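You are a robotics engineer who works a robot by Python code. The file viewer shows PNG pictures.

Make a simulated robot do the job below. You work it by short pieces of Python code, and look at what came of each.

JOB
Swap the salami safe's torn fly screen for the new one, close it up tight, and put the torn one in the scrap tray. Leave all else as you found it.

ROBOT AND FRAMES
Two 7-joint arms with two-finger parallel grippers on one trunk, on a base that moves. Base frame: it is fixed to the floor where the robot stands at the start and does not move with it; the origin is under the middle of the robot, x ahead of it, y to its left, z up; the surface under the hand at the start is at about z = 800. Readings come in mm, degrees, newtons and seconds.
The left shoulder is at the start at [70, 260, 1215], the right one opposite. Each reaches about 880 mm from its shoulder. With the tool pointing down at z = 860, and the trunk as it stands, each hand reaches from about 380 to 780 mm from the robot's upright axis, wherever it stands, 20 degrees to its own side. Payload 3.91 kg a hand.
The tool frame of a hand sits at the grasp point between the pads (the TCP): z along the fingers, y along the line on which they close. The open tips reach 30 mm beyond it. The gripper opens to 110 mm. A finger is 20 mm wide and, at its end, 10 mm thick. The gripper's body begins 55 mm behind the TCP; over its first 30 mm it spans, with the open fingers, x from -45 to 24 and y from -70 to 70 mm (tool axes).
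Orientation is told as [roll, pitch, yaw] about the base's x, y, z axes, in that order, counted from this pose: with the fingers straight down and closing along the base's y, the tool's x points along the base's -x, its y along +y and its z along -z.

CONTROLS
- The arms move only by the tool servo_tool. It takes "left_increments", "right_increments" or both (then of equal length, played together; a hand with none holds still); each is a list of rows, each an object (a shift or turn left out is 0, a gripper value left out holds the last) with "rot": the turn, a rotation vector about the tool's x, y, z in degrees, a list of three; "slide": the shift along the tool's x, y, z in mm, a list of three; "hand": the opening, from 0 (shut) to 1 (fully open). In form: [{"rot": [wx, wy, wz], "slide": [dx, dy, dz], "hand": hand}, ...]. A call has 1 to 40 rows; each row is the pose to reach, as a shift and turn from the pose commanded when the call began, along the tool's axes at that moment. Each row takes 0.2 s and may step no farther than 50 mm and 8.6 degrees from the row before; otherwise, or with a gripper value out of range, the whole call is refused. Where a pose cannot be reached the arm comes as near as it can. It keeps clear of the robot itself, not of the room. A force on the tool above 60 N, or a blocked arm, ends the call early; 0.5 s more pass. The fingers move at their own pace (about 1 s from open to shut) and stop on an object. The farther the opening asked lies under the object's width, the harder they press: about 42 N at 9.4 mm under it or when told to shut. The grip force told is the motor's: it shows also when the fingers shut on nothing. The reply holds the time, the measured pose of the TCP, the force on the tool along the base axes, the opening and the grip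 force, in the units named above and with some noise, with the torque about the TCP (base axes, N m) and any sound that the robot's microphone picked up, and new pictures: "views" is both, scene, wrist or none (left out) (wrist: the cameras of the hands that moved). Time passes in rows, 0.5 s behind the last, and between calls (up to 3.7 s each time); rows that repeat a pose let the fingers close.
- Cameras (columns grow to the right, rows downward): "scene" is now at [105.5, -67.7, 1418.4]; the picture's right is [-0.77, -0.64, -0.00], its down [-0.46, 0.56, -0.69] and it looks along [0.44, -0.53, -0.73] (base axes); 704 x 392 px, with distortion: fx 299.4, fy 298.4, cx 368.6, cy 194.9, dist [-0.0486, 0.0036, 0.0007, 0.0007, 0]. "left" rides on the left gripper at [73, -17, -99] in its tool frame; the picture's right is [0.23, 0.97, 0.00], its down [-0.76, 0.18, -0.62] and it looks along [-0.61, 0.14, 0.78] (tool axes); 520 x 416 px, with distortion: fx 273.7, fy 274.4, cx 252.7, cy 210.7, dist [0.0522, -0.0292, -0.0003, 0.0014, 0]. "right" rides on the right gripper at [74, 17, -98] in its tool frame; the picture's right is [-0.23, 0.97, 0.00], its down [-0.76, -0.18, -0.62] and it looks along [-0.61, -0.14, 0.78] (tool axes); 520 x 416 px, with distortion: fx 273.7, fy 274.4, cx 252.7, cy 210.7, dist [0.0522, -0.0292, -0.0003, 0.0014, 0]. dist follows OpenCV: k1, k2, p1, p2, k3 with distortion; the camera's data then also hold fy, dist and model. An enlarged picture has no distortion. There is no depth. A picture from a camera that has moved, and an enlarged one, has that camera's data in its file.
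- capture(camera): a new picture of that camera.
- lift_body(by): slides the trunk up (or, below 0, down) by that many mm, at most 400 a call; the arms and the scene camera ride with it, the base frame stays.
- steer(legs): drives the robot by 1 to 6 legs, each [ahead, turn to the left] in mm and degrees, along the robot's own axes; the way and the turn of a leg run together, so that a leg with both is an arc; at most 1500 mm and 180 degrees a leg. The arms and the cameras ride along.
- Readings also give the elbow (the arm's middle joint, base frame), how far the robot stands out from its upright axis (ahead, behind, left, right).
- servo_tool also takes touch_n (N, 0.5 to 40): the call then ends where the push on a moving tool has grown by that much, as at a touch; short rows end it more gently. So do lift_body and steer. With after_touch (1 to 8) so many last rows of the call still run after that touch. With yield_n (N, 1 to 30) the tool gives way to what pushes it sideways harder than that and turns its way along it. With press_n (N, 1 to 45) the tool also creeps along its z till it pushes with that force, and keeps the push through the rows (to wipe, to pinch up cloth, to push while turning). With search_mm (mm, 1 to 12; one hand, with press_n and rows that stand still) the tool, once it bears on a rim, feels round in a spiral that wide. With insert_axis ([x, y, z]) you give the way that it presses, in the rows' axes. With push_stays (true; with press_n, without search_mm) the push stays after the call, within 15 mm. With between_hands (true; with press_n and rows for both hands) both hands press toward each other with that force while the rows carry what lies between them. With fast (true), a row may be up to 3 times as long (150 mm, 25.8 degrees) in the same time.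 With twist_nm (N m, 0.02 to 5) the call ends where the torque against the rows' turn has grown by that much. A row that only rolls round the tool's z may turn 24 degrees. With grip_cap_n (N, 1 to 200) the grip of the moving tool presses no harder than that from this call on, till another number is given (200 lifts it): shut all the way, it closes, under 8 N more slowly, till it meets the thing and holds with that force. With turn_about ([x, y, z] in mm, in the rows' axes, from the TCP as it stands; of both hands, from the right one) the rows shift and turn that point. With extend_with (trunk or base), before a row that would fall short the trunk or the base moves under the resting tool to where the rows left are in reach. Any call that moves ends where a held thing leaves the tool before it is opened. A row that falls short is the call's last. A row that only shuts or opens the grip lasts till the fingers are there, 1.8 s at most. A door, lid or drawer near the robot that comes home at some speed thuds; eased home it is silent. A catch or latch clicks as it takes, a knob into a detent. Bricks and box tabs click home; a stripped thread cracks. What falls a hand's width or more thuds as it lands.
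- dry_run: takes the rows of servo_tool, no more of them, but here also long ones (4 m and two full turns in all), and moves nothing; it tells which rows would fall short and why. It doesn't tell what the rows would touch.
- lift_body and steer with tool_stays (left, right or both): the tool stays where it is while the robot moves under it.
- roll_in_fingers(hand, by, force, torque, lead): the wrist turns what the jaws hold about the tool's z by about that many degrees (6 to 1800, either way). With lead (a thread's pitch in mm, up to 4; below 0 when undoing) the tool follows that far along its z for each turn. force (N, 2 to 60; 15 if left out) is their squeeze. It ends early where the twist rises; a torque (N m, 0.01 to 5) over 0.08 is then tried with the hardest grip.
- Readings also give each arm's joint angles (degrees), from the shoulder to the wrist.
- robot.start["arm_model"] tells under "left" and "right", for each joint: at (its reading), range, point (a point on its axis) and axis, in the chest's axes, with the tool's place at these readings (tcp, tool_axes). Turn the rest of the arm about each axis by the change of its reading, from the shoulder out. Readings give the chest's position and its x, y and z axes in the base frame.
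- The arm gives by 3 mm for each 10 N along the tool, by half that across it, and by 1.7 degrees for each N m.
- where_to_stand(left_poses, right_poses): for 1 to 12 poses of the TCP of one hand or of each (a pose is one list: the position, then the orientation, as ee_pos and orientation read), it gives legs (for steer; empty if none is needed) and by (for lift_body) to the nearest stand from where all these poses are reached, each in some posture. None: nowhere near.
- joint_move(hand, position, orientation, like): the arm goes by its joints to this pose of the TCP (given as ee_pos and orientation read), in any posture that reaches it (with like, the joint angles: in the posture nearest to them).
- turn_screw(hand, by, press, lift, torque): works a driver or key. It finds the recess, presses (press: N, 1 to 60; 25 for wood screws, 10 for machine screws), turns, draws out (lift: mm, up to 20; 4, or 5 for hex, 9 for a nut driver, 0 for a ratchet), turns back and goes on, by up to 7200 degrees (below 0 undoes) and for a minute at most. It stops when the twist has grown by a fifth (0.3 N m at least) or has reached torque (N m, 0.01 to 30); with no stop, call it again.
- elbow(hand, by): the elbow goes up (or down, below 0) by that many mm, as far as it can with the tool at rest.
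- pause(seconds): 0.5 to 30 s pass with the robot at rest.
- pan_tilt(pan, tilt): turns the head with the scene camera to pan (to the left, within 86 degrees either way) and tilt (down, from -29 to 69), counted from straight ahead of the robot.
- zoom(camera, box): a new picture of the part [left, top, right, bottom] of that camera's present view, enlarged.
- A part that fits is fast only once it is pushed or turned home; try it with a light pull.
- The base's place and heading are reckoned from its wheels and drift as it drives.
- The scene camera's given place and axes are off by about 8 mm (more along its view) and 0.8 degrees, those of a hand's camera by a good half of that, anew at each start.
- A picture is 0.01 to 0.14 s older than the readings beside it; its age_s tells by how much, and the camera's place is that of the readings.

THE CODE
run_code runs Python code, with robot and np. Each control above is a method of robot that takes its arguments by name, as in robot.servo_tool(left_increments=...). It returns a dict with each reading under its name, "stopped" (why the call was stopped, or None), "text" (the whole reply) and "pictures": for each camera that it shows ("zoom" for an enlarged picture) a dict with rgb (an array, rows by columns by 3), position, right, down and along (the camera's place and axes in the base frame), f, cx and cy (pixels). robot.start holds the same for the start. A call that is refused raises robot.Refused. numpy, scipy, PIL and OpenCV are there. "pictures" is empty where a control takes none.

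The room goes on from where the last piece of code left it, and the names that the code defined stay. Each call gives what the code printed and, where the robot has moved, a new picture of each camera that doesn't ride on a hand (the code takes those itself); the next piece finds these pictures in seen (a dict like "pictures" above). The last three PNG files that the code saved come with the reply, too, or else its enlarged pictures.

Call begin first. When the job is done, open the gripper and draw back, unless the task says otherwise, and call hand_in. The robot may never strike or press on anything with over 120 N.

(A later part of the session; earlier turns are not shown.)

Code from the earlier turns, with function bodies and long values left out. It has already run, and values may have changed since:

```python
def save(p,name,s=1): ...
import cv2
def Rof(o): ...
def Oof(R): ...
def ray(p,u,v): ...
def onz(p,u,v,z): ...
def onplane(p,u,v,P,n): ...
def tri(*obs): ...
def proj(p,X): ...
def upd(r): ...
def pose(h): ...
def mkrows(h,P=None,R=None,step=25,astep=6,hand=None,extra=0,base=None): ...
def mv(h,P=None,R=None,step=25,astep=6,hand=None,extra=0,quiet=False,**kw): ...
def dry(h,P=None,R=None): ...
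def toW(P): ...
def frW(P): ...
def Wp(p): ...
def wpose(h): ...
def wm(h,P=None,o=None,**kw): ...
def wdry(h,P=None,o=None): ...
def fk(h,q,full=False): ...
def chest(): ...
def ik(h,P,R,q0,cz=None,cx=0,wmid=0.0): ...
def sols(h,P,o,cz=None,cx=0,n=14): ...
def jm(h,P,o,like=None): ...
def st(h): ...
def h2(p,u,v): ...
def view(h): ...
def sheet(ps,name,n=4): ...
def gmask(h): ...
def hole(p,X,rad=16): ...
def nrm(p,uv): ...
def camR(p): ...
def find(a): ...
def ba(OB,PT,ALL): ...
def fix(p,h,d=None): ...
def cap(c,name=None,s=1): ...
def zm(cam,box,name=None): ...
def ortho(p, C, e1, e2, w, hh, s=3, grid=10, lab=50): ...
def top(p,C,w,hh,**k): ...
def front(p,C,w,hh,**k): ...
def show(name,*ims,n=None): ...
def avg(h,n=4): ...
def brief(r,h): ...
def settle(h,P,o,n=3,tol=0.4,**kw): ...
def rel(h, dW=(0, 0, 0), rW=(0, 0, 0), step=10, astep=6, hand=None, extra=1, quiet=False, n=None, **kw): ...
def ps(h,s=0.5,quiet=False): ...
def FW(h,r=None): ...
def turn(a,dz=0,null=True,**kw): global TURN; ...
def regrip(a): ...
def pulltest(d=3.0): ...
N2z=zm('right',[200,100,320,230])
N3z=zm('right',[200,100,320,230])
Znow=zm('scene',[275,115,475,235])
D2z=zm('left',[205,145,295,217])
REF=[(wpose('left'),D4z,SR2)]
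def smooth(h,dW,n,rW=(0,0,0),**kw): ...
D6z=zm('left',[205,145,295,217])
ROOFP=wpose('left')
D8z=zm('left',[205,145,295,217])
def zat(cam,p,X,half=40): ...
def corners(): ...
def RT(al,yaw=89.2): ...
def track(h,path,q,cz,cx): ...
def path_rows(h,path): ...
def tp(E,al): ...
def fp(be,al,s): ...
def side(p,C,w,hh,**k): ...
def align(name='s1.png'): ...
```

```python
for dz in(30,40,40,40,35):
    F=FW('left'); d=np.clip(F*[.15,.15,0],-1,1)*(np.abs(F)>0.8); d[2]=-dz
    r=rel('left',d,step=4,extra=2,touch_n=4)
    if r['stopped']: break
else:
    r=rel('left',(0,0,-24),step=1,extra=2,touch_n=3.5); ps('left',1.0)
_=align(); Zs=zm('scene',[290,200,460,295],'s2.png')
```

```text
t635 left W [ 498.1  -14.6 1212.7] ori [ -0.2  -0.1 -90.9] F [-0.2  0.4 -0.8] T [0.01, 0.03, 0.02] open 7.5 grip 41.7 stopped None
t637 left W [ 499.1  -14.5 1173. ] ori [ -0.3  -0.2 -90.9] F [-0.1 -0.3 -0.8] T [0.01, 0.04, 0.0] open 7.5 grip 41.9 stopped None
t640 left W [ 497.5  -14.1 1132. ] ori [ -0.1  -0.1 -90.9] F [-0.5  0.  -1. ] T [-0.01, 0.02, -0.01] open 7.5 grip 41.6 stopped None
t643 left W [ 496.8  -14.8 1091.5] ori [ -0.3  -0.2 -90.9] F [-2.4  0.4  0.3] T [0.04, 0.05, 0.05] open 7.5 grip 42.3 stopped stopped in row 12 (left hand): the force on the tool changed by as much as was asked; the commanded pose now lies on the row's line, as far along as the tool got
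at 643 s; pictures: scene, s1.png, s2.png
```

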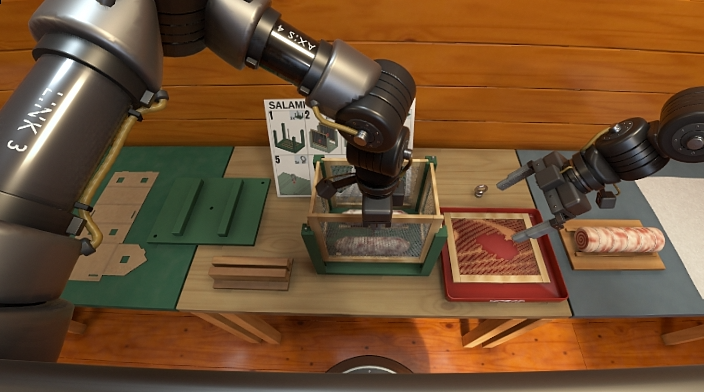

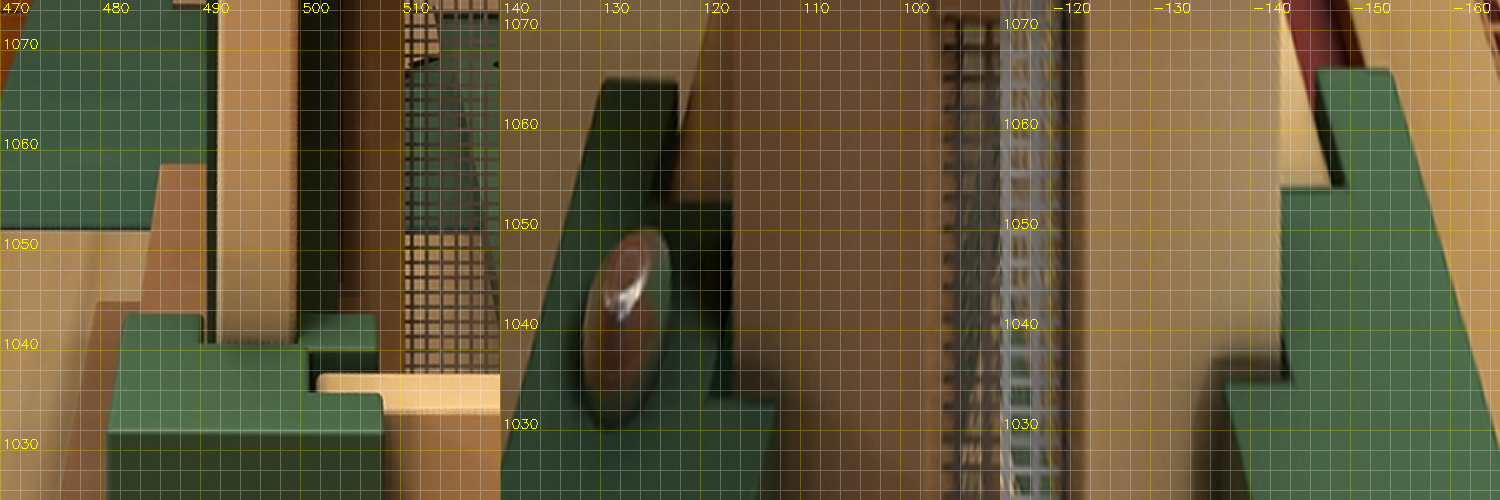

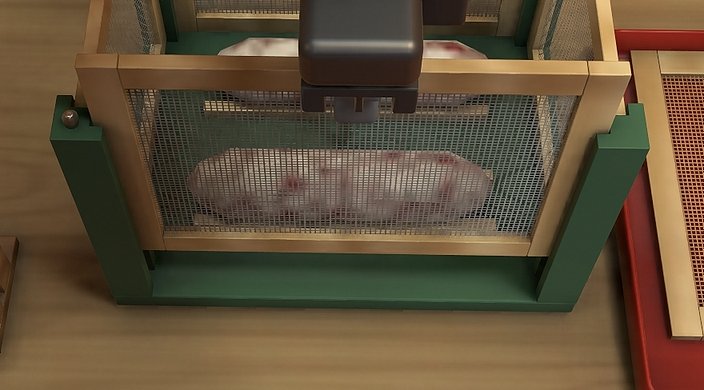

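```python
r=rel('left',(-1.0,0,0),extra=2)
for dz in(20,20):
    F=FW('left'); d=np.clip(F*[.2,.2,0],-1,1)*(np.abs(F)>0.8); d[2]=-dz
    r=rel('left',d,step=2.5,extra=2,touch_n=4)
    if r['stopped']: break
else:
    r=rel('left',(0,0,-18),step=1,extra=2,touch_n=3.5); ps('left',1.0)
_=align(); Zs=zm('scene',[290,200,460,295],'s2.png')
```

```text
t644 left W [ 496.3  -14.7 1091.1] ori [ -0.1  -0.2 -90.9] F [ 0.1  0.7 -0.3] T [0.04, -0.01, 0.03] open 7.5 grip 42.1 stopped None
t646 left W [ 497.1  -15.3 1072.4] ori [ -0.2  -0.2 -90.9] F [-0.5  1.3 -0.8] T [-0.05, 0.04, 0.02] open 7.5 grip 42.4 stopped None
t649 left W [ 497.7  -14.  1051. ] ori [ -0.2  -0.2 -90.9] F [-0.6  0.3  0. ] T [-0.01, -0.04, -0.01] open 7.5 grip 41.2 stopped None
t653 left W [ 497.5  -13.8 1035.1] ori [ -0.2  -0.2 -90.9] F [0.5 0.3 0.3] T [0.02, 0.0, 0.0] open 7.5 grip 42.6 stopped stopped in row 19 (left hand): the force on the tool changed by as much as was asked; the commanded pose now lies on the row's line, as far along as the tool got
t654 left W [ 497.5  -13.8 1035.1] ori [ -0.2  -0.2 -90.9] F [-0.5  0.7  0.5] T [0.03, 0.01, 0.02] open 7.5 grip 41.9 stopped None
at 654 s; pictures: scene, s1.png, s2.png
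```

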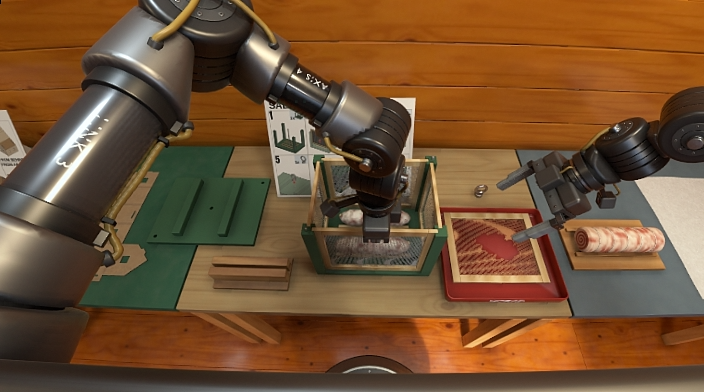

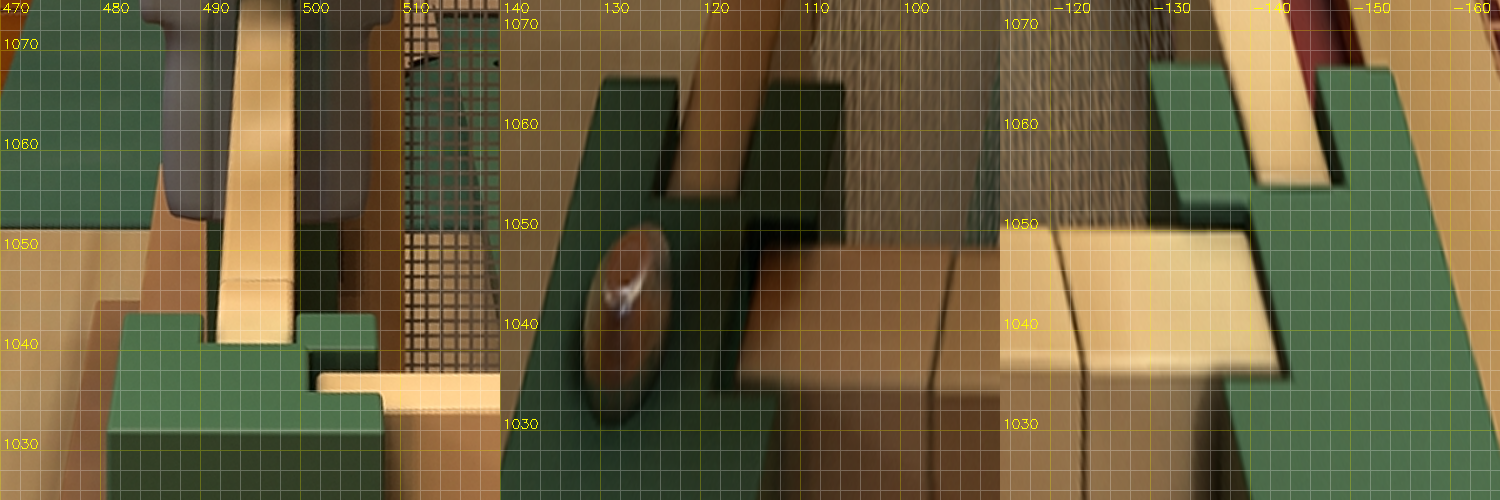

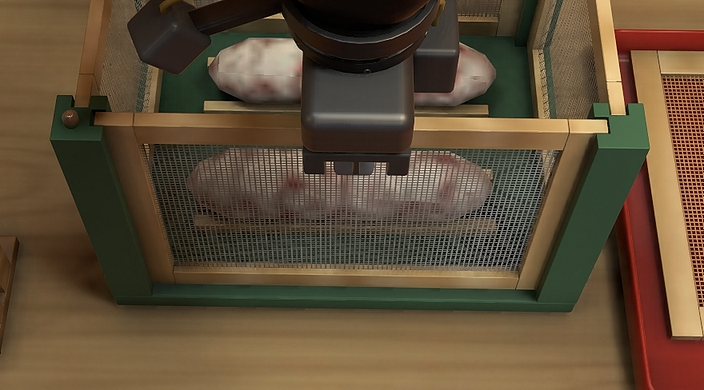

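```python
rel('left',hand=0.3,extra=3)
r=rel('left',(0,0,50),step=6,extra=1,touch_n=4)
r=wm('right',[560,-380,1180],[0,0,90],step=15,astep=4,extra=1); st('right')
r=wm('left',[505,125,1160],[0,0,-90],step=20,extra=2,hand=0.68); ps('left'); T1=cap('left'); T1z=zat('left',T1,[499,120,1040],55)
r=wm('left',[505,-90,1160],[0,0,-90],step=20,extra=2); ps('left'); T2=cap('left'); T2z=zat('left',T2,[495,-143,1040],55)
r=wm('left',[593.5,-12.8,1150],[0,0,179.2],step=20,extra=2); ps('left'); T3=cap('left'); T3z=zat('left',T3,[593.5,-12.8,1061],43)
show('s1.png',top(T1z,[505,118,1040],70,70,s=7,grid=5,lab=10),top(T2z,[505,-143,1040],70,70,s=7,grid=5,lab=10),top(T3z,[593.5,-12.8,1061],35,35,s=14,grid=2,lab=10))
```

```text
t655 left W [ 497.6  -14.1 1034.9] ori [ -0.2  -0.2 -90.9] F [0.1 0.1 0.2] T [-0.01, -0.01, 0.01] open 33.3 grip 0.0 stopped None
t658 left W [ 497.7  -15.  1085.8] ori [ -0.2  -0.2 -90.9] F [ 0.   0.6 -0.7] T [0.01, -0.01, 0.0] open 33.3 grip 0.2 stopped None
t660 right W [ 557.9 -379.2 1180.3] ori [ 0.1  0.1 89.7] F [-0.1 -0.3 -0.6] T [-0.02, 0.02, 0.0] open 109.5 grip 0.1 stopped None
   q [118.8, 50.2, -122.0, 111.4, -75.1, 13.4, 58.1] elbow [ 387.8 -533.4 1498.9] chest z 1384.7
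t663 left W [ 503.6  126.6 1159.5] ori [  0.    0.2 -90. ] F [ 0. -0.  0.] T [-0.02, -0.0, 0.01] open 74.9 grip 0.3 stopped None
t663 left W [ 503.2  126.5 1159.4] ori [  0.    0.2 -90. ] F [0.4 0.1 0.1] T [-0.0, 0.01, 0.0] open 74.9 grip 0.1 stopped None
t666 left W [ 505.5  -90.  1160.8] ori [ -0.1  -0.2 -89.8] F [ 0.1 -0.3 -0.2] T [-0.01, -0.02, 0.02] open 74.9 grip 0.0 stopped None
t667 left W [ 505.4  -90.6 1160.8] ori [ -0.1  -0.2 -89.8] F [0.2 0.5 0.5] T [0.0, 0.0, -0.01] open 74.9 grip 0.0 stopped None
t670 left W [ 593.3  -14.2 1149. ] ori [  0.   0. 179.] F [0.3 0.1 0.3] T [0.01, 0.02, -0.02] open 74.9 grip 0.2 stopped None
t671 left W [ 593.2  -14.4 1149.2] ori [  0.    0.  179.1] F [-0.2 -0.1 -0.2] T [0.02, 0.01, 0.01] open 74.9 grip 0.1 stopped None
at 671 s; pictures: scene, s1.png
```

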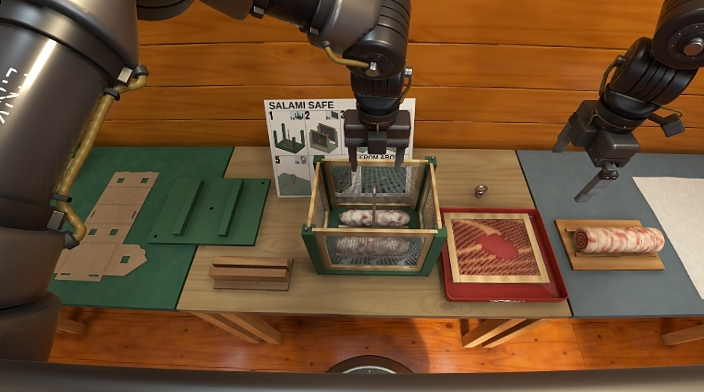

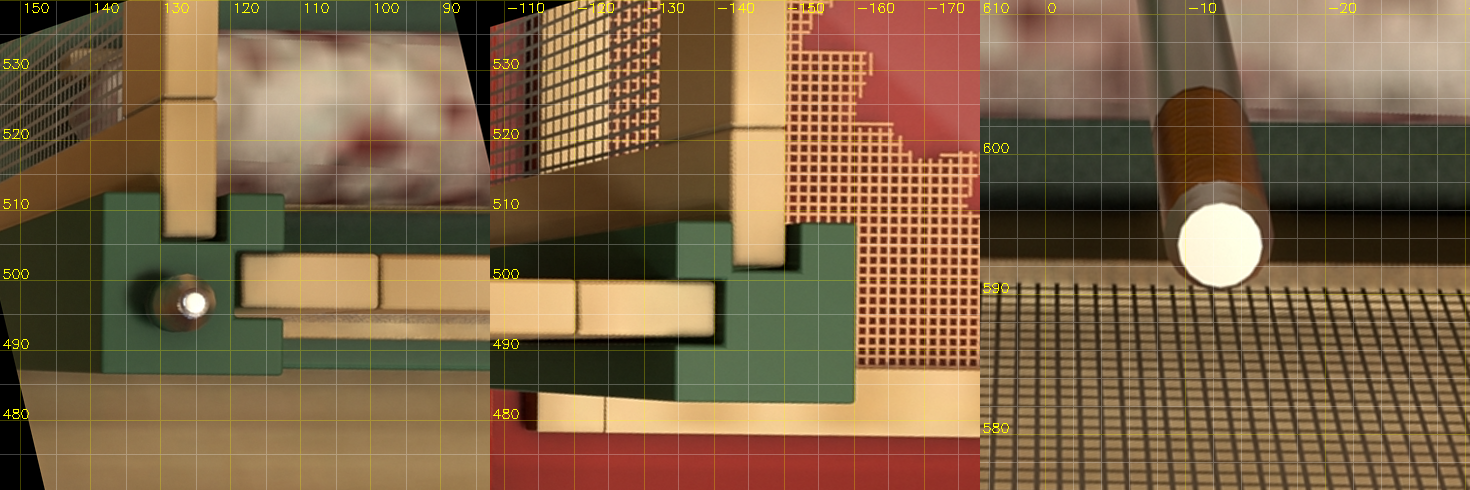

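```python
r=wm('left',[660,487,1195],[0,0,179.2],step=25,extra=2)
r=upd(robot.lift_body(by=-180)); brief(r,'left'); brief(r,'right')
r=wm('left',[690.5,487.7,880],[0,0,179.2],step=15,extra=2); ps('left')
U1=cap('left'); show('s1.png',top(U1,[690.5,487.7,813],160,160,s=4,grid=5,lab=20))
print(ROOFP[0],Oof(ROOFP[1]),onz(D8z,783-520,172,813))
```

```text
t676 left W [ 660.8  485.9 1196.2] ori [  0.    0.  179.1] F [0.1 0.6 0.2] T [0.03, -0.02, -0.03] open 74.9 grip 0.0 stopped None
t678 left W [ 661.8  487.2 1016.1] ori [  0.    0.  179.1] F [-0.4  0.7 -0.8] T [-0.01, 0.02, 0.02] open 74.9 grip 0.1 stopped None
t678 right W [ 558.9 -380.3  998.7] ori [ 0.1  0.1 89.9] F [-0.1 -0.4  0.5] T [-0.0, 0.01, 0.0] open 109.5 grip 0.1 stopped None
t681 left W [691.5 488.5 879. ] ori [  0.   -0.1 179.1] F [ 0.3  0.5 -0.2] T [0.04, -0.01, 0.02] open 74.9 grip 0.0 stopped None
t682 left W [691.6 488.4 879.4] ori [  0.    0.  179.1] F [0.  0.2 0. ] T [-0.01, 0.01, 0.0] open 74.9 grip 0.0 stopped None
[690.  488.4 844.3] [  0.   -0.2 179.2] [690.  487.3 813. ]
at 682 s; pictures: scene, s1.png
```

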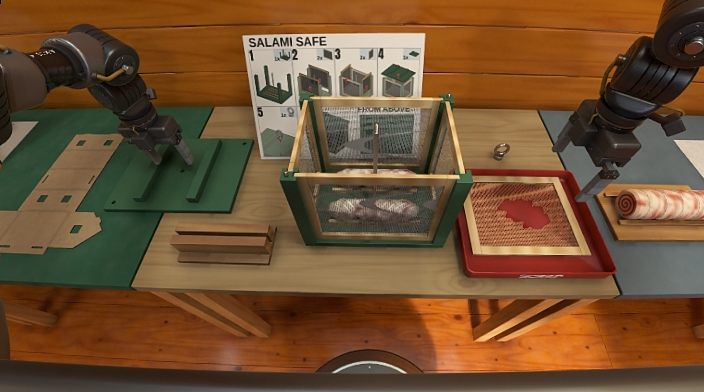

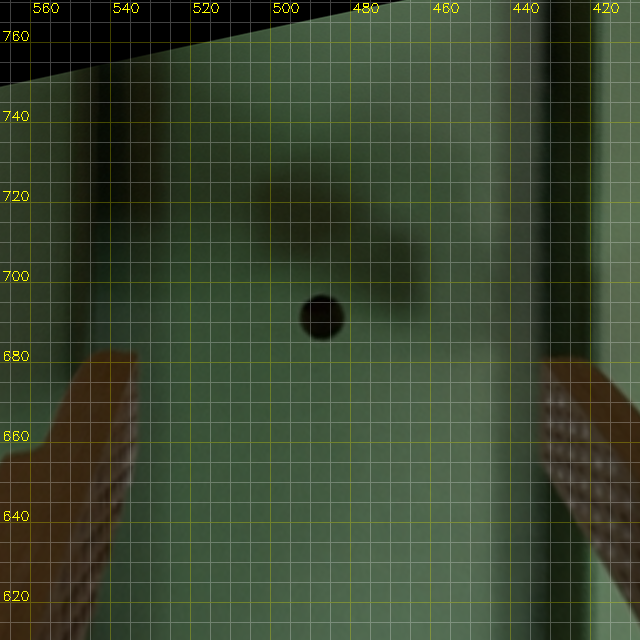

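```python
r=rel('left',(-0.7,-0.8,-34.8),step=3,extra=3,touch_n=4); ps('left')
rel('left',hand=0.78,extra=2)
rel('left',hand=0.86,extra=3)
rel('left',hand=1.0,extra=4); ps('left',1.0)
U2z=zm('left',[205,145,295,217])
r=rel('left',(0,0,10),step=1.5,extra=2)
for i in range(2):
    rel('left',(0,0,8),step=8,extra=1,quiet=True); rel('left',(0,0,-8),step=8,extra=1,quiet=True)
ps('left',3.0)
U3z=zm('left',[205,145,295,217])
show('s1.png',D6z['rgb'],U2z['rgb'],U3z['rgb'])
```

```text
t685 left W [690.2 488.1 845.1] ori [  0.    0.  179.1] F [-0.  -0.   0.2] T [0.01, 0.0, -0.01] open 74.9 grip 0.1 stopped None
t685 left W [690.2 488.2 845.1] ori [  0.    0.  179.1] F [-0.2  0.1 -0. ] T [-0.03, -0.02, -0.02] open 74.9 grip 0.0 stopped None
t686 left W [690.4 488.2 844.9] ori [  0.    0.  179.1] F [-0.2  0.3  0. ] T [0.0, 0.0, -0.03] open 86.0 grip 0.0 stopped None
t688 left W [690.6 488.4 844.8] ori [ -0.1   0.  179.1] F [0.1 0.6 0.4] T [-0.0, 0.02, 0.01] open 91.0 grip 0.1 stopped None
t694 left W [690.2 488.4 844.8] ori [ -0.1   0.  179.1] F [ 1.2 -0.4 -1.7] T [-0.02, -0.03, 0.01] open 93.8 grip 0.0 stopped None
t695 left W [690.2 488.4 844.8] ori [ -0.1   0.  179.1] F [ 1.4 -0.5 -1.8] T [0.02, 0.0, 0.0] open 93.8 grip 0.0 stopped None
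t699 left W [689.1 486.5 853.3] ori [  0.   -0.1 179.1] F [ 0.2 -0.2 -4.9] T [-0.01, -0.03, -0.02] open 93.8 grip 0.0 stopped None
t708 left W [689.5 487.3 853.6] ori [ -0.1  -0.1 179.1] F [-0.1 -0.  -5.3] T [0.02, 0.02, 0.01] open 93.8 grip 0.0 stopped None
at 709 s; pictures: scene, s1.png
```

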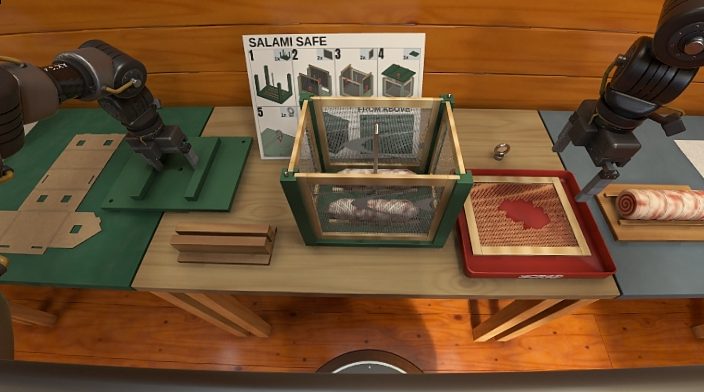

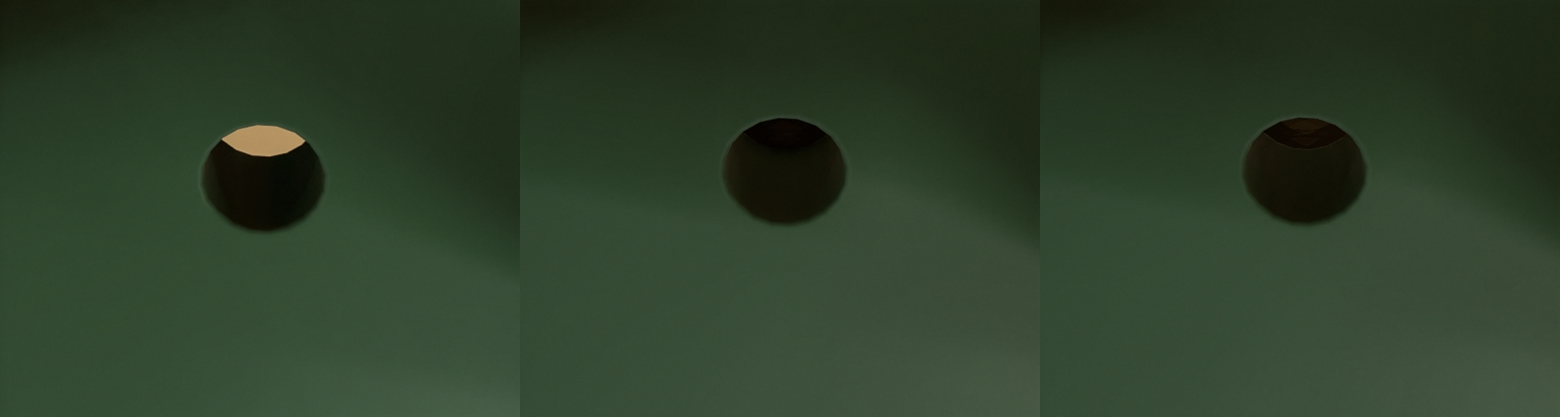

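```python
r=smooth('left',(0,0,165),20); assert FW('left')[2]<-4
r=upd(robot.lift_body(by=110,touch_n=8)); brief(r,'left')
r=smooth('left',(-96,0,20),14); assert FW('left')[2]<-4
r=smooth('left',(0,-500,0),36); assert FW('left')[2]<-4
r=wm('left',[593.8,-12.8,1113],[0.0,-0.1,179.2],step=3,extra=3,touch_n=3); ps('left',1.0)
V1=zm('left',[205,145,295,217]); V2=zm('scene',[275,115,475,235])
print(REF[2][0][0],Oof(REF[2][0][1]))
show('s1.png',V1['rgb'],REF[2][1]['rgb'],V2['rgb'],REF[2][2]['rgb'],n=2)
```

```text
t716 left W [ 689.1  487.5 1018. ] ori [ -0.1  -0.1 179.1] F [ 0.5  0.4 -5.4] T [0.01, -0.03, -0.02] open 93.8 grip 0.1 stopped None
t724 left W [ 688.7  487.1 1127.9] ori [ -0.1  -0.1 179.1] F [ 1.   0.4 -5.4] T [-0.01, 0.03, 0.03] open 93.8 grip 0.0 stopped None
t728 left W [ 592.2  485.5 1146.7] ori [ -0.1  -0.1 179.2] F [ 0.9  0.  -5.7] T [0.0, -0.01, 0.0] open 93.8 grip 0.0 stopped None
t736 left W [ 593.   -14.8 1148.6] ori [ -0.2  -0.1 179.1] F [ 0.2 -0.2 -5.4] T [-0.0, 0.01, -0.01] open 93.8 grip 0.1 stopped None
t740 left W [ 593.4  -11.3 1112.8] ori [ -0.2  -0.1 179.1] F [ 0.1  0.1 -5.9] T [-0.01, 0.02, 0.0] open 93.8 grip 0.1 stopped None
t741 left W [ 593.3  -11.3 1112.8] ori [ -0.2  -0.1 179.1] F [ 0.1 -0.  -5.9] T [-0.01, 0.01, -0.05] open 93.8 grip 0.1 stopped None
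[ 593.2  -12.3 1113.3] [  0.3  -0.2 179.2]
at 744 s; pictures: scene, s1.png
```

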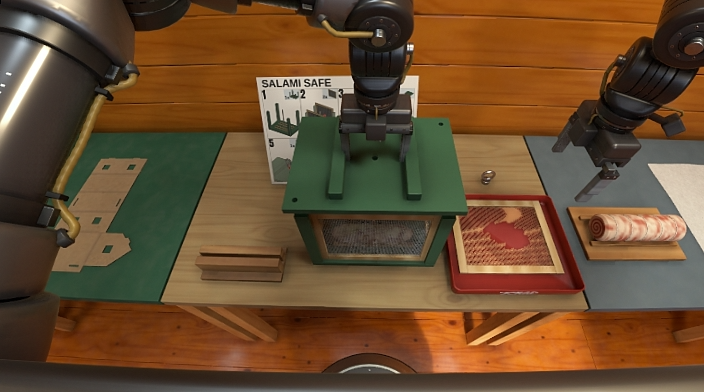

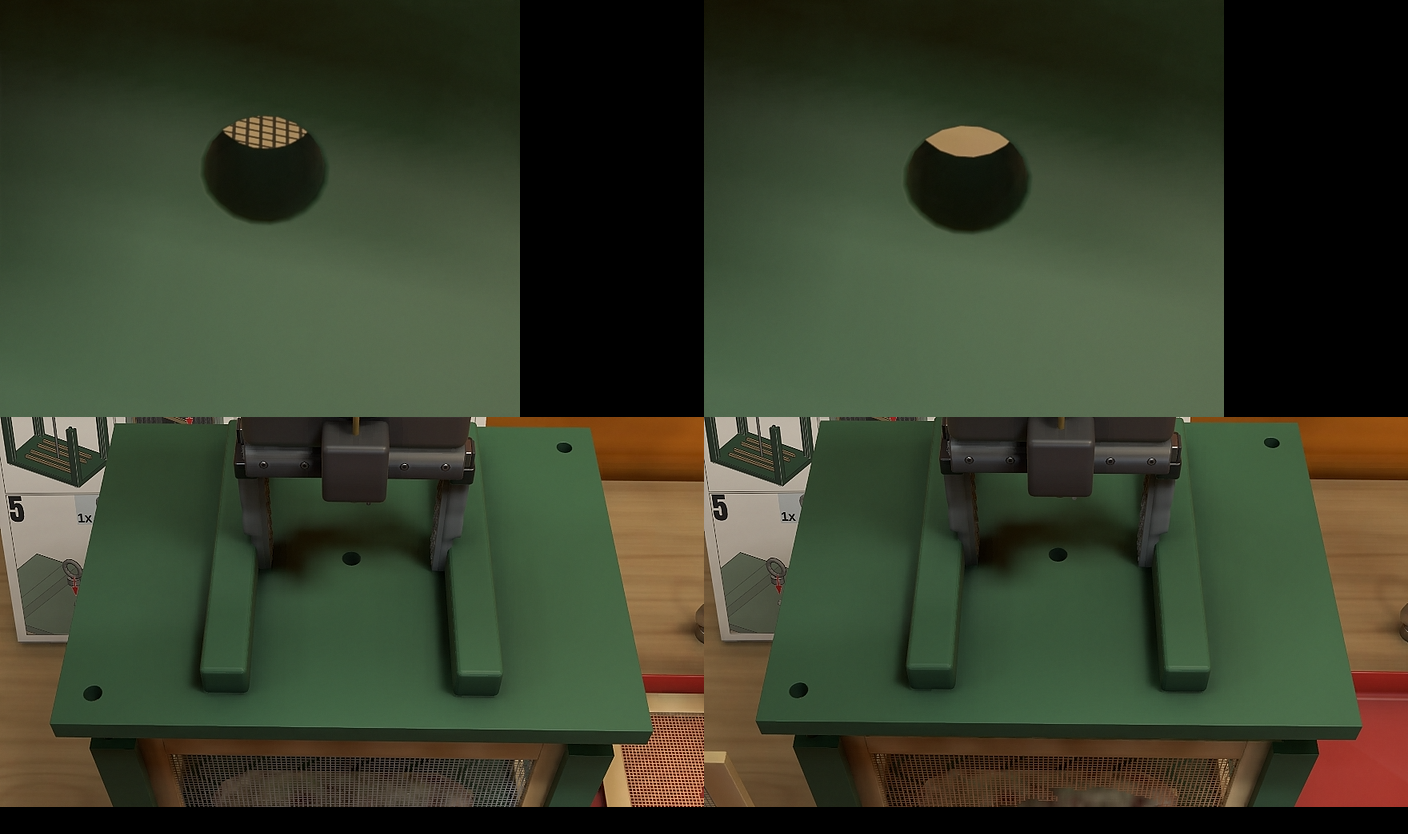

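```python
r=rel('left',(0.7,-1.3,-5),step=1,extra=3,touch_n=2.5)
r=rel('left',(0,0,-10),step=1,extra=3,touch_n=2.5); ps('left')
V1=zm('left',[205,145,295,217]); V2=zm('scene',[275,115,475,235])
show('s1.png',V1['rgb'],REF[0][1]['rgb'],V2['rgb'],REF[0][2]['rgb'],n=2)
```

```text
t748 left W [ 594.6  -13.8 1108.4] ori [ -0.2  -0.1 179.1] F [-0.1 -0.  -5.9] T [0.01, 0.01, 0.03] open 93.8 grip 0.0 stopped None
t750 left W [ 593.1  -14.  1104.8] ori [ -0.2  -0.2 179.1] F [-1.   0.6 -4.5] T [0.01, 0.07, 0.0] open 93.8 grip 0.0 stopped stopped in row 5 (left hand): the force on the tool changed by as much as was asked; the commanded pose now lies on the row's line, as far along as the tool got
t751 left W [ 593.1  -14.  1104.8] ori [ -0.2  -0.2 179.1] F [-1.6  0.2 -5.4] T [0.0, 0.05, -0.01] open 93.8 grip 0.1 stopped None
at 753 s; pictures: scene, s1.png
```

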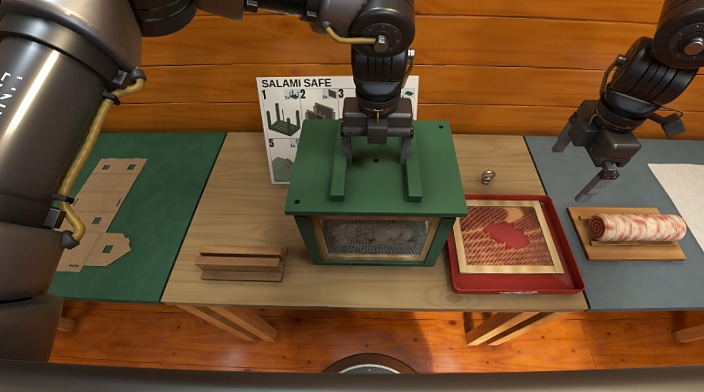

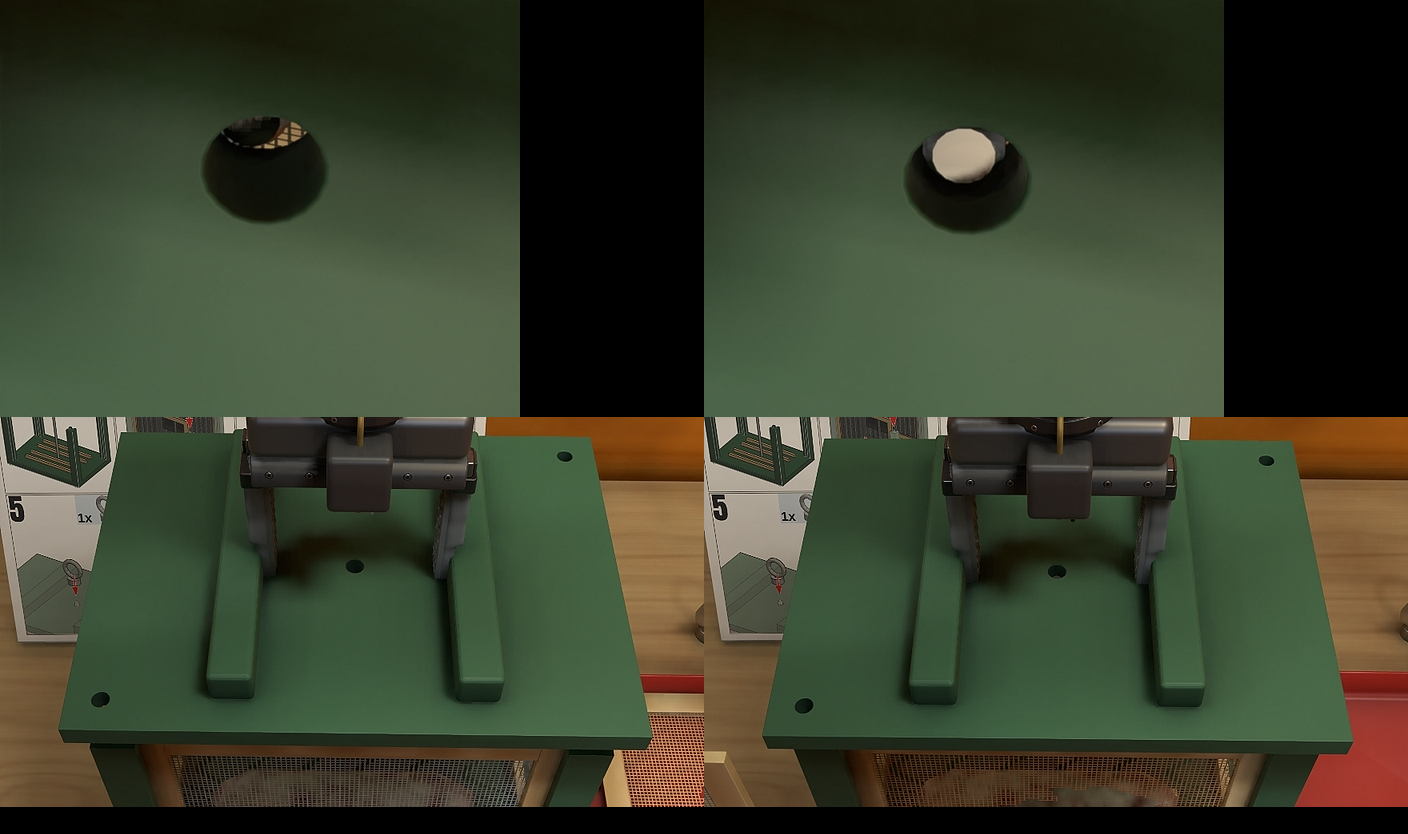

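```python
r=rel('left',(-0.6,0.9,0),extra=3)
r=rel('left',(0,0,-8),step=1,extra=3,touch_n=3); ps('left')
V1=zm('left',[205,145,295,217]); V2=zm('scene',[275,115,475,235])
show('s1.png',V1['rgb'],REF[0][1]['rgb'],V2['rgb'],REF[0][2]['rgb'],n=2)
```

```text
t756 left W [ 594.1  -12.  1104.5] ori [ -0.2  -0.1 179.2] F [-0.7 -0.2 -5.2] T [-0.02, 0.01, 0.01] open 93.8 grip 0.0 stopped None
t759 left W [ 594.4  -13.2 1096.1] ori [ -0.2  -0.1 179.1] F [-0.1  0.  -5.6] T [-0.06, -0.02, -0.01] open 93.8 grip 0.1 stopped None
t760 left W [ 594.3  -13.2 1096.1] ori [ -0.2  -0.1 179.1] F [ 0.2 -0.1 -5.5] T [0.01, 0.02, 0.0] open 93.8 grip 0.1 stopped None
at 762 s; pictures: scene, s1.png
```

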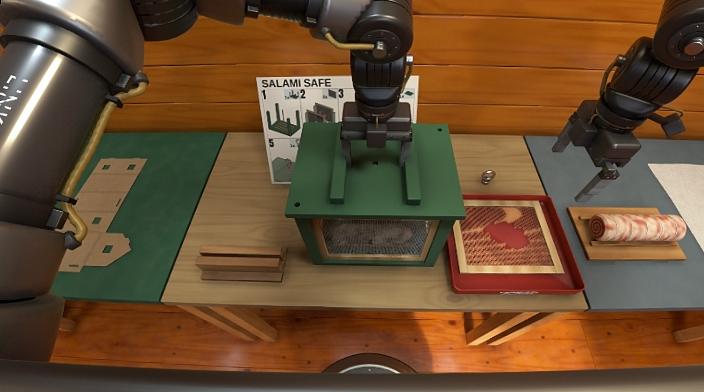

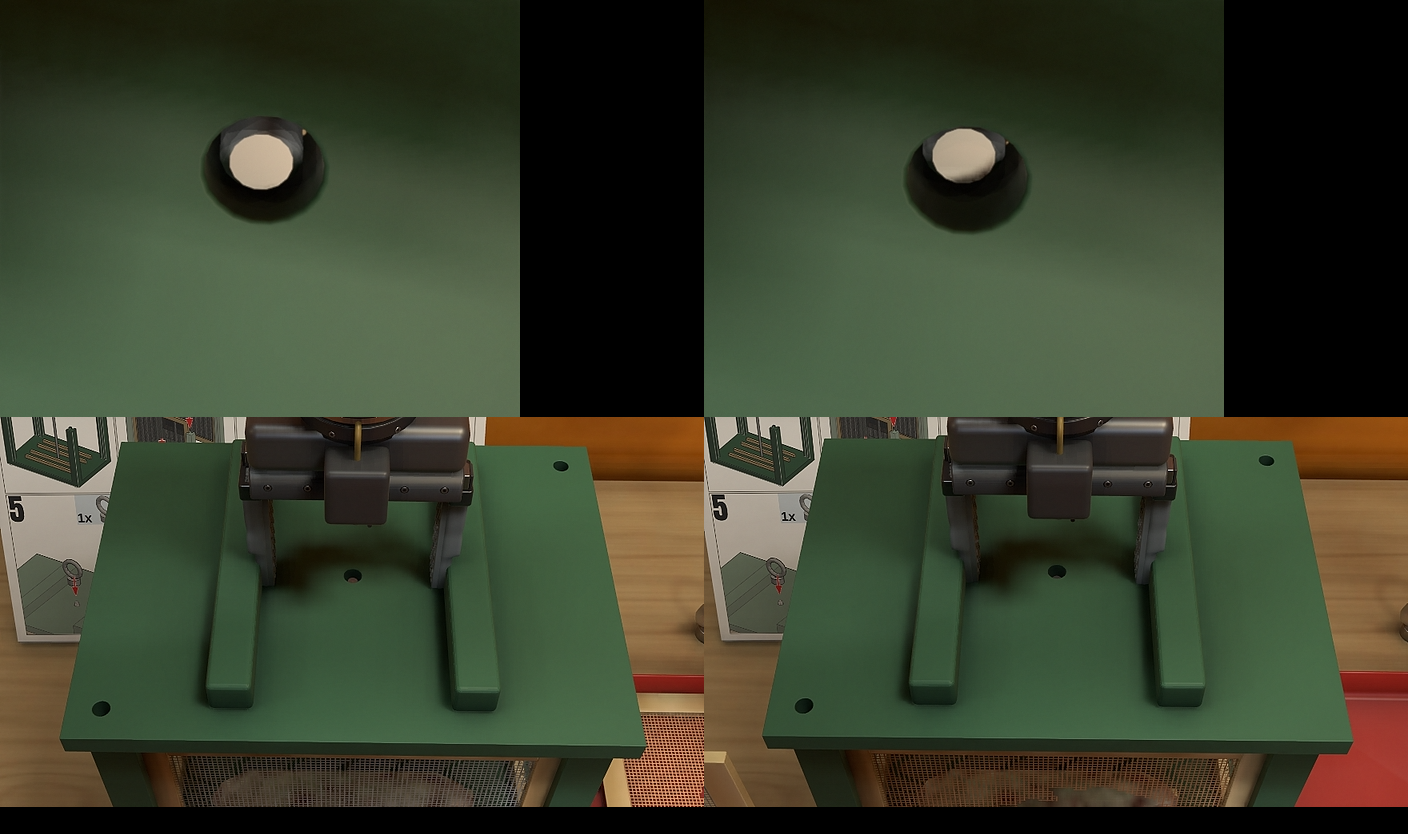

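```python
r=rel('left',(0,0,-15),step=1,extra=2,touch_n=5); ps('left',1.0)
V1=zm('left',[205,145,295,217]); V2=zm('scene',[275,115,475,235])
show('s1.png',V1['rgb'],D2z['rgb'],V2['rgb'],Znow['rgb'],n=2)
```

```text
t768 left W [ 593.5  -11.5 1085.3] ori [ -0.2   0.1 179. ] F [-0.8  1.1  4.4] T [-0.02, -0.07, -0.07] open 93.8 grip 0.0 stopped stopped in row 18 (left hand): the force on the tool changed by as much as was asked; the commanded pose now lies on the row's line, as far along as the tool got
t770 left W [ 593.5  -11.5 1085.3] ori [ -0.2   0.1 179. ] F [-0.8  0.9  0.6] T [-0.02, -0.04, -0.07] open 93.8 grip 0.1 stopped None
at 772 s; pictures: scene, s1.png
```

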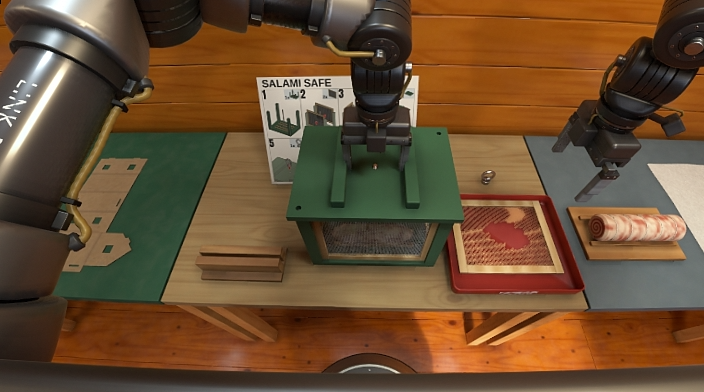

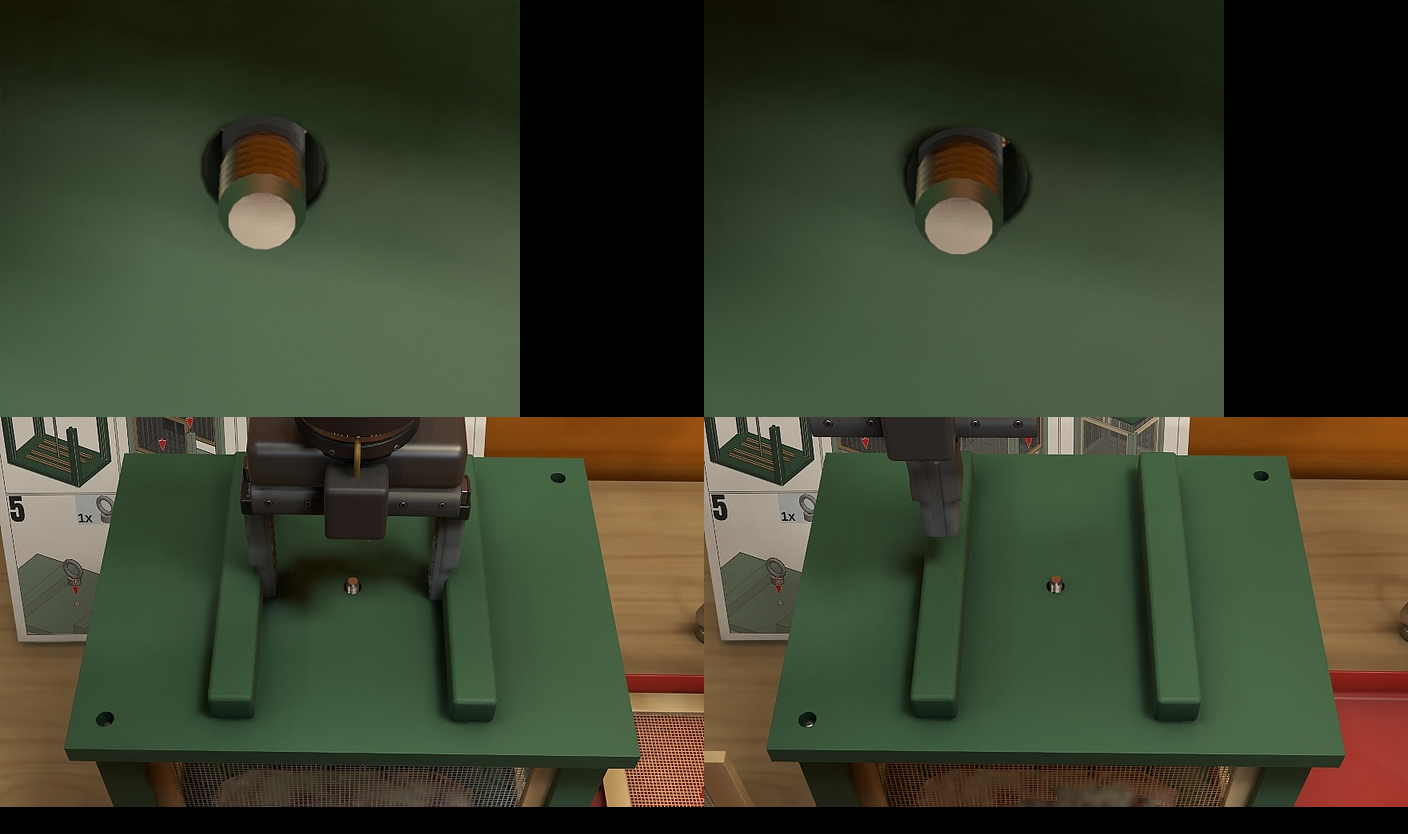

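```python
rel('left',hand=0.68,extra=3)
r=rel('left',(0,0,60),step=6,extra=1,touch_n=4)
r=wm('left',[580,330,1230],[0,0,-90],step=20,extra=1)
r=upd(robot.lift_body(by=-100,tool_stays='left')); brief(r,'left'); brief(r,'right')
r=wm('right',[720,-350,960],[0,0,89.7],step=15,extra=2,hand=0.4)
r=wm('right',[752.6,-350.4,900],[0,0,89.7],step=10,extra=2); ps('right')
r=wm('right',[752.6,-350.4,844],[0,0,89.7],step=4,extra=3,touch_n=3); ps('right',1.0); st('right')
N5z=zm('right',[200,100,320,230])
show('s1.png',N5z['rgb'],N3z['rgb'],cv2.addWeighted(N5z['rgb'],.5,N3z['rgb'],.5,0))
```

```text
t775 left W [ 593.9  -11.9 1085.1] ori [ -0.1   0.  179. ] F [-0.3  0.1  0.1] T [0.0, 0.0, -0.01] open 75.1 grip 0.1 stopped None
t778 left W [ 592.   -12.8 1145. ] ori [ -0.1   0.1 179.1] F [0.4 0.1 1.8] T [0.0, -0.02, 0.04] open 75.1 grip 0.0 stopped None
t782 left W [ 584.5  330.  1230.8] ori [  0.2  -0.2 -90. ] F [-0.3 -0.2  0.3] T [-0.01, -0.0, 0.0] open 75.1 grip 0.0 stopped None
t785 left W [ 584.6  330.2 1231.3] ori [  0.1  -0.1 -90. ] F [0.1 0.5 0.3] T [0.02, 0.02, 0.0] open 75.1 grip 0.1 stopped None
t785 right W [ 558.8 -379.4 1009.4] ori [ 0.   0.1 89.9] F [ 0.1 -0.1 -0.3] T [-0.03, -0.01, 0.02] open 109.5 grip 0.1 stopped None
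t788 right W [ 719.5 -350.4  958.8] ori [ 0.1  0.1 89.9] F [ 0.1  0.  -0.1] T [0.03, 0.01, 0.01] open 44.1 grip 0.0 stopped None
t790 right W [ 753.7 -350.1  900.1] ori [-0.3 -0.1 89.4] F [0.3 0.  0. ] T [-0.01, -0.03, -0.01] open 44.1 grip 0.1 stopped None
t790 right W [ 753.9 -350.1  900.1] ori [-0.3 -0.1 89.4] F [-0.2 -0.  -0.2] T [0.02, 0.03, 0.03] open 44.1 grip 0.1 stopped None
t794 right W [ 750.7 -350.5  843.7] ori [ 0.3  0.2 89.9] F [-0.   0.3 -0.1] T [-0.01, 0.04, 0.0] open 44.1 grip 0.0 stopped None
t795 right W [ 750.7 -350.6  843.9] ori [ 0.3  0.2 89.9] F [-0.1  0.2 -0. ] T [0.01, 0.0, -0.05] open 44.1 grip 0.2 stopped None
   q [87.8, 17.2, -126.2, 37.7, -63.8, 26.9, 27.6] elbow [ 521.  -350.9 1181.6] chest z 1215.4
at 795 s; pictures: scene, s1.png
```

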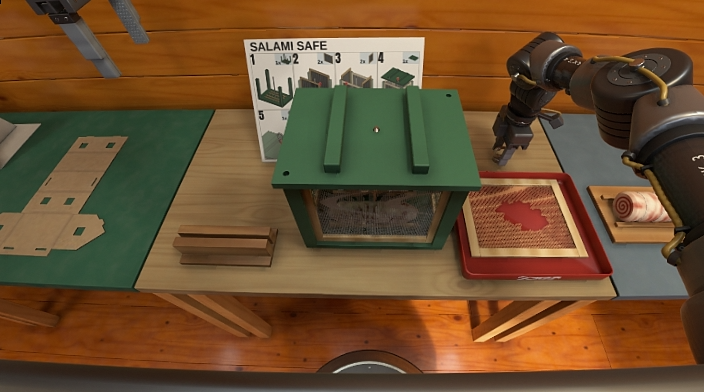

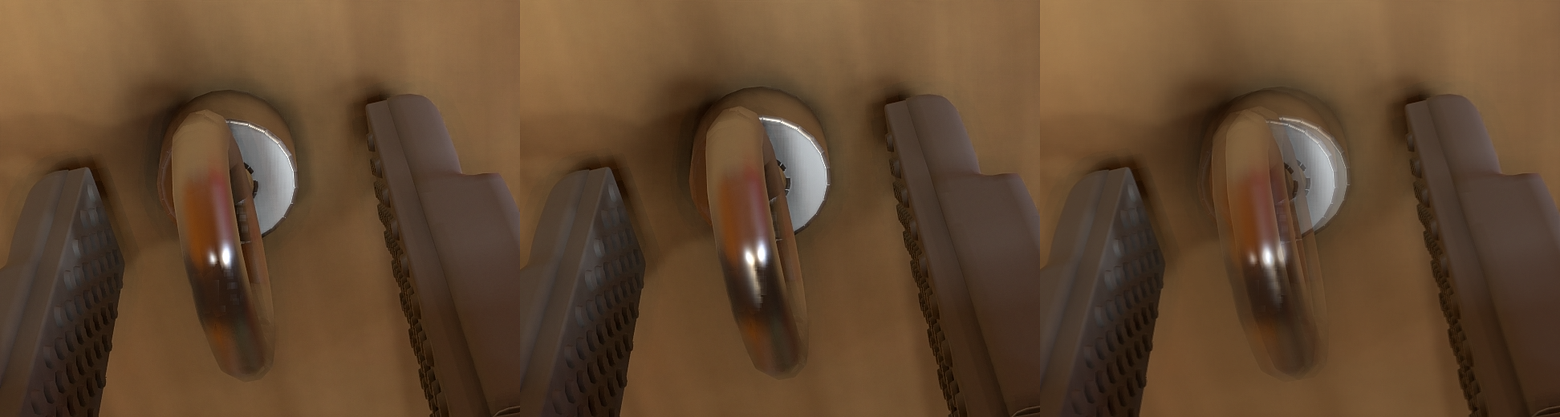

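```python
r=rel('right',(2.0,0,0),step=1,extra=3)
rel('right',hand=0.12,extra=2); rel('right',hand=0.0,extra=3); ps('right')
N6z=zm('right',[200,100,320,230])
r=rel('right',(0,0,60),step=6,extra=2)
N7z=zm('right',[200,100,320,230])
show('s1.png',N2z['rgb'],N6z['rgb'],N7z['rgb'])
r=wm('right',[650,-330,1170],[0,0,120],step=20,extra=1)
r=upd(robot.lift_body(by=165,tool_stays='both')); brief(r,'right')
r=wm('right',[594,-150,1170],[0,0,200],step=20,extra=1)
r=wm('right',[593.7,-12.9,1135],[0,0,274],step=15,extra=2); ps('right'); st('right')
```

```text
t796 right W [ 753.7 -351.9  843.4] ori [ 0.3  0.2 89.9] F [-0.1 -0.3 -0.2] T [0.01, -0.01, 0.02] open 44.1 grip 0.0 stopped None
t797 right W [ 753.9 -351.8  843.2] ori [ 0.3  0.2 89.9] F [-0.   0.1  0.1] T [0.03, -0.02, -0.04] open 12.7 grip 0.0 stopped None
t798 right W [ 754.2 -351.7  843.9] ori [ 0.3  0.2 89.9] F [-0.2  0.1  0.1] T [-0.02, -0.01, -0.05] open 7.6 grip 42.1 stopped None
t799 right W [ 754.2 -351.7  843.9] ori [ 0.3  0.2 89.9] F [ 0.4  0.1 -0. ] T [-0.04, -0.03, -0.03] open 7.6 grip 42.1 stopped None
t802 right W [ 754.1 -350.9  904.1] ori [ 0.3  0.2 89.9] F [ 0.1 -0.3 -0.4] T [-0.03, 0.02, 0.0] open 7.6 grip 42.4 stopped None
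t805 right W [ 649.6 -330.5 1169.6] ori [  0.    0.  119.8] F [ 0.9 -0.5 -0.9] T [-0.03, -0.02, 0.02] open 7.6 grip 41.7 stopped None
t808 right W [ 649.9 -329.9 1169.1] ori [  0.    0.  119.8] F [ 0.   0.  -0.3] T [-0.03, 0.02, 0.0] open 7.6 grip 42.2 stopped None
t812 right W [ 593.1 -148.5 1171.1] ori [  -0.2    0.  -160. ] F [0.2 0.  0. ] T [0.02, 0.0, 0.01] open 7.6 grip 42.2 stopped None
t815 right W [ 595.2  -13.9 1135. ] ori [  0.4   0.  -86.1] F [ 0.1  0.2 -0.7] T [0.01, 0.01, 0.0] open 7.6 grip 41.6 stopped None
t816 right W [ 595.2  -13.7 1135. ] ori [  0.4   0.  -86.1] F [-0.3 -0.2 -0.2] T [0.02, 0.03, 0.03] open 7.6 grip 42.3 stopped None
   q [115.6, -5.3, -128.3, 92.0, -48.5, 23.8, -86.3] elbow [ 493.  -201.6 1521.1] chest z 1379.5
at 816 s; pictures: scene, s1.png
```

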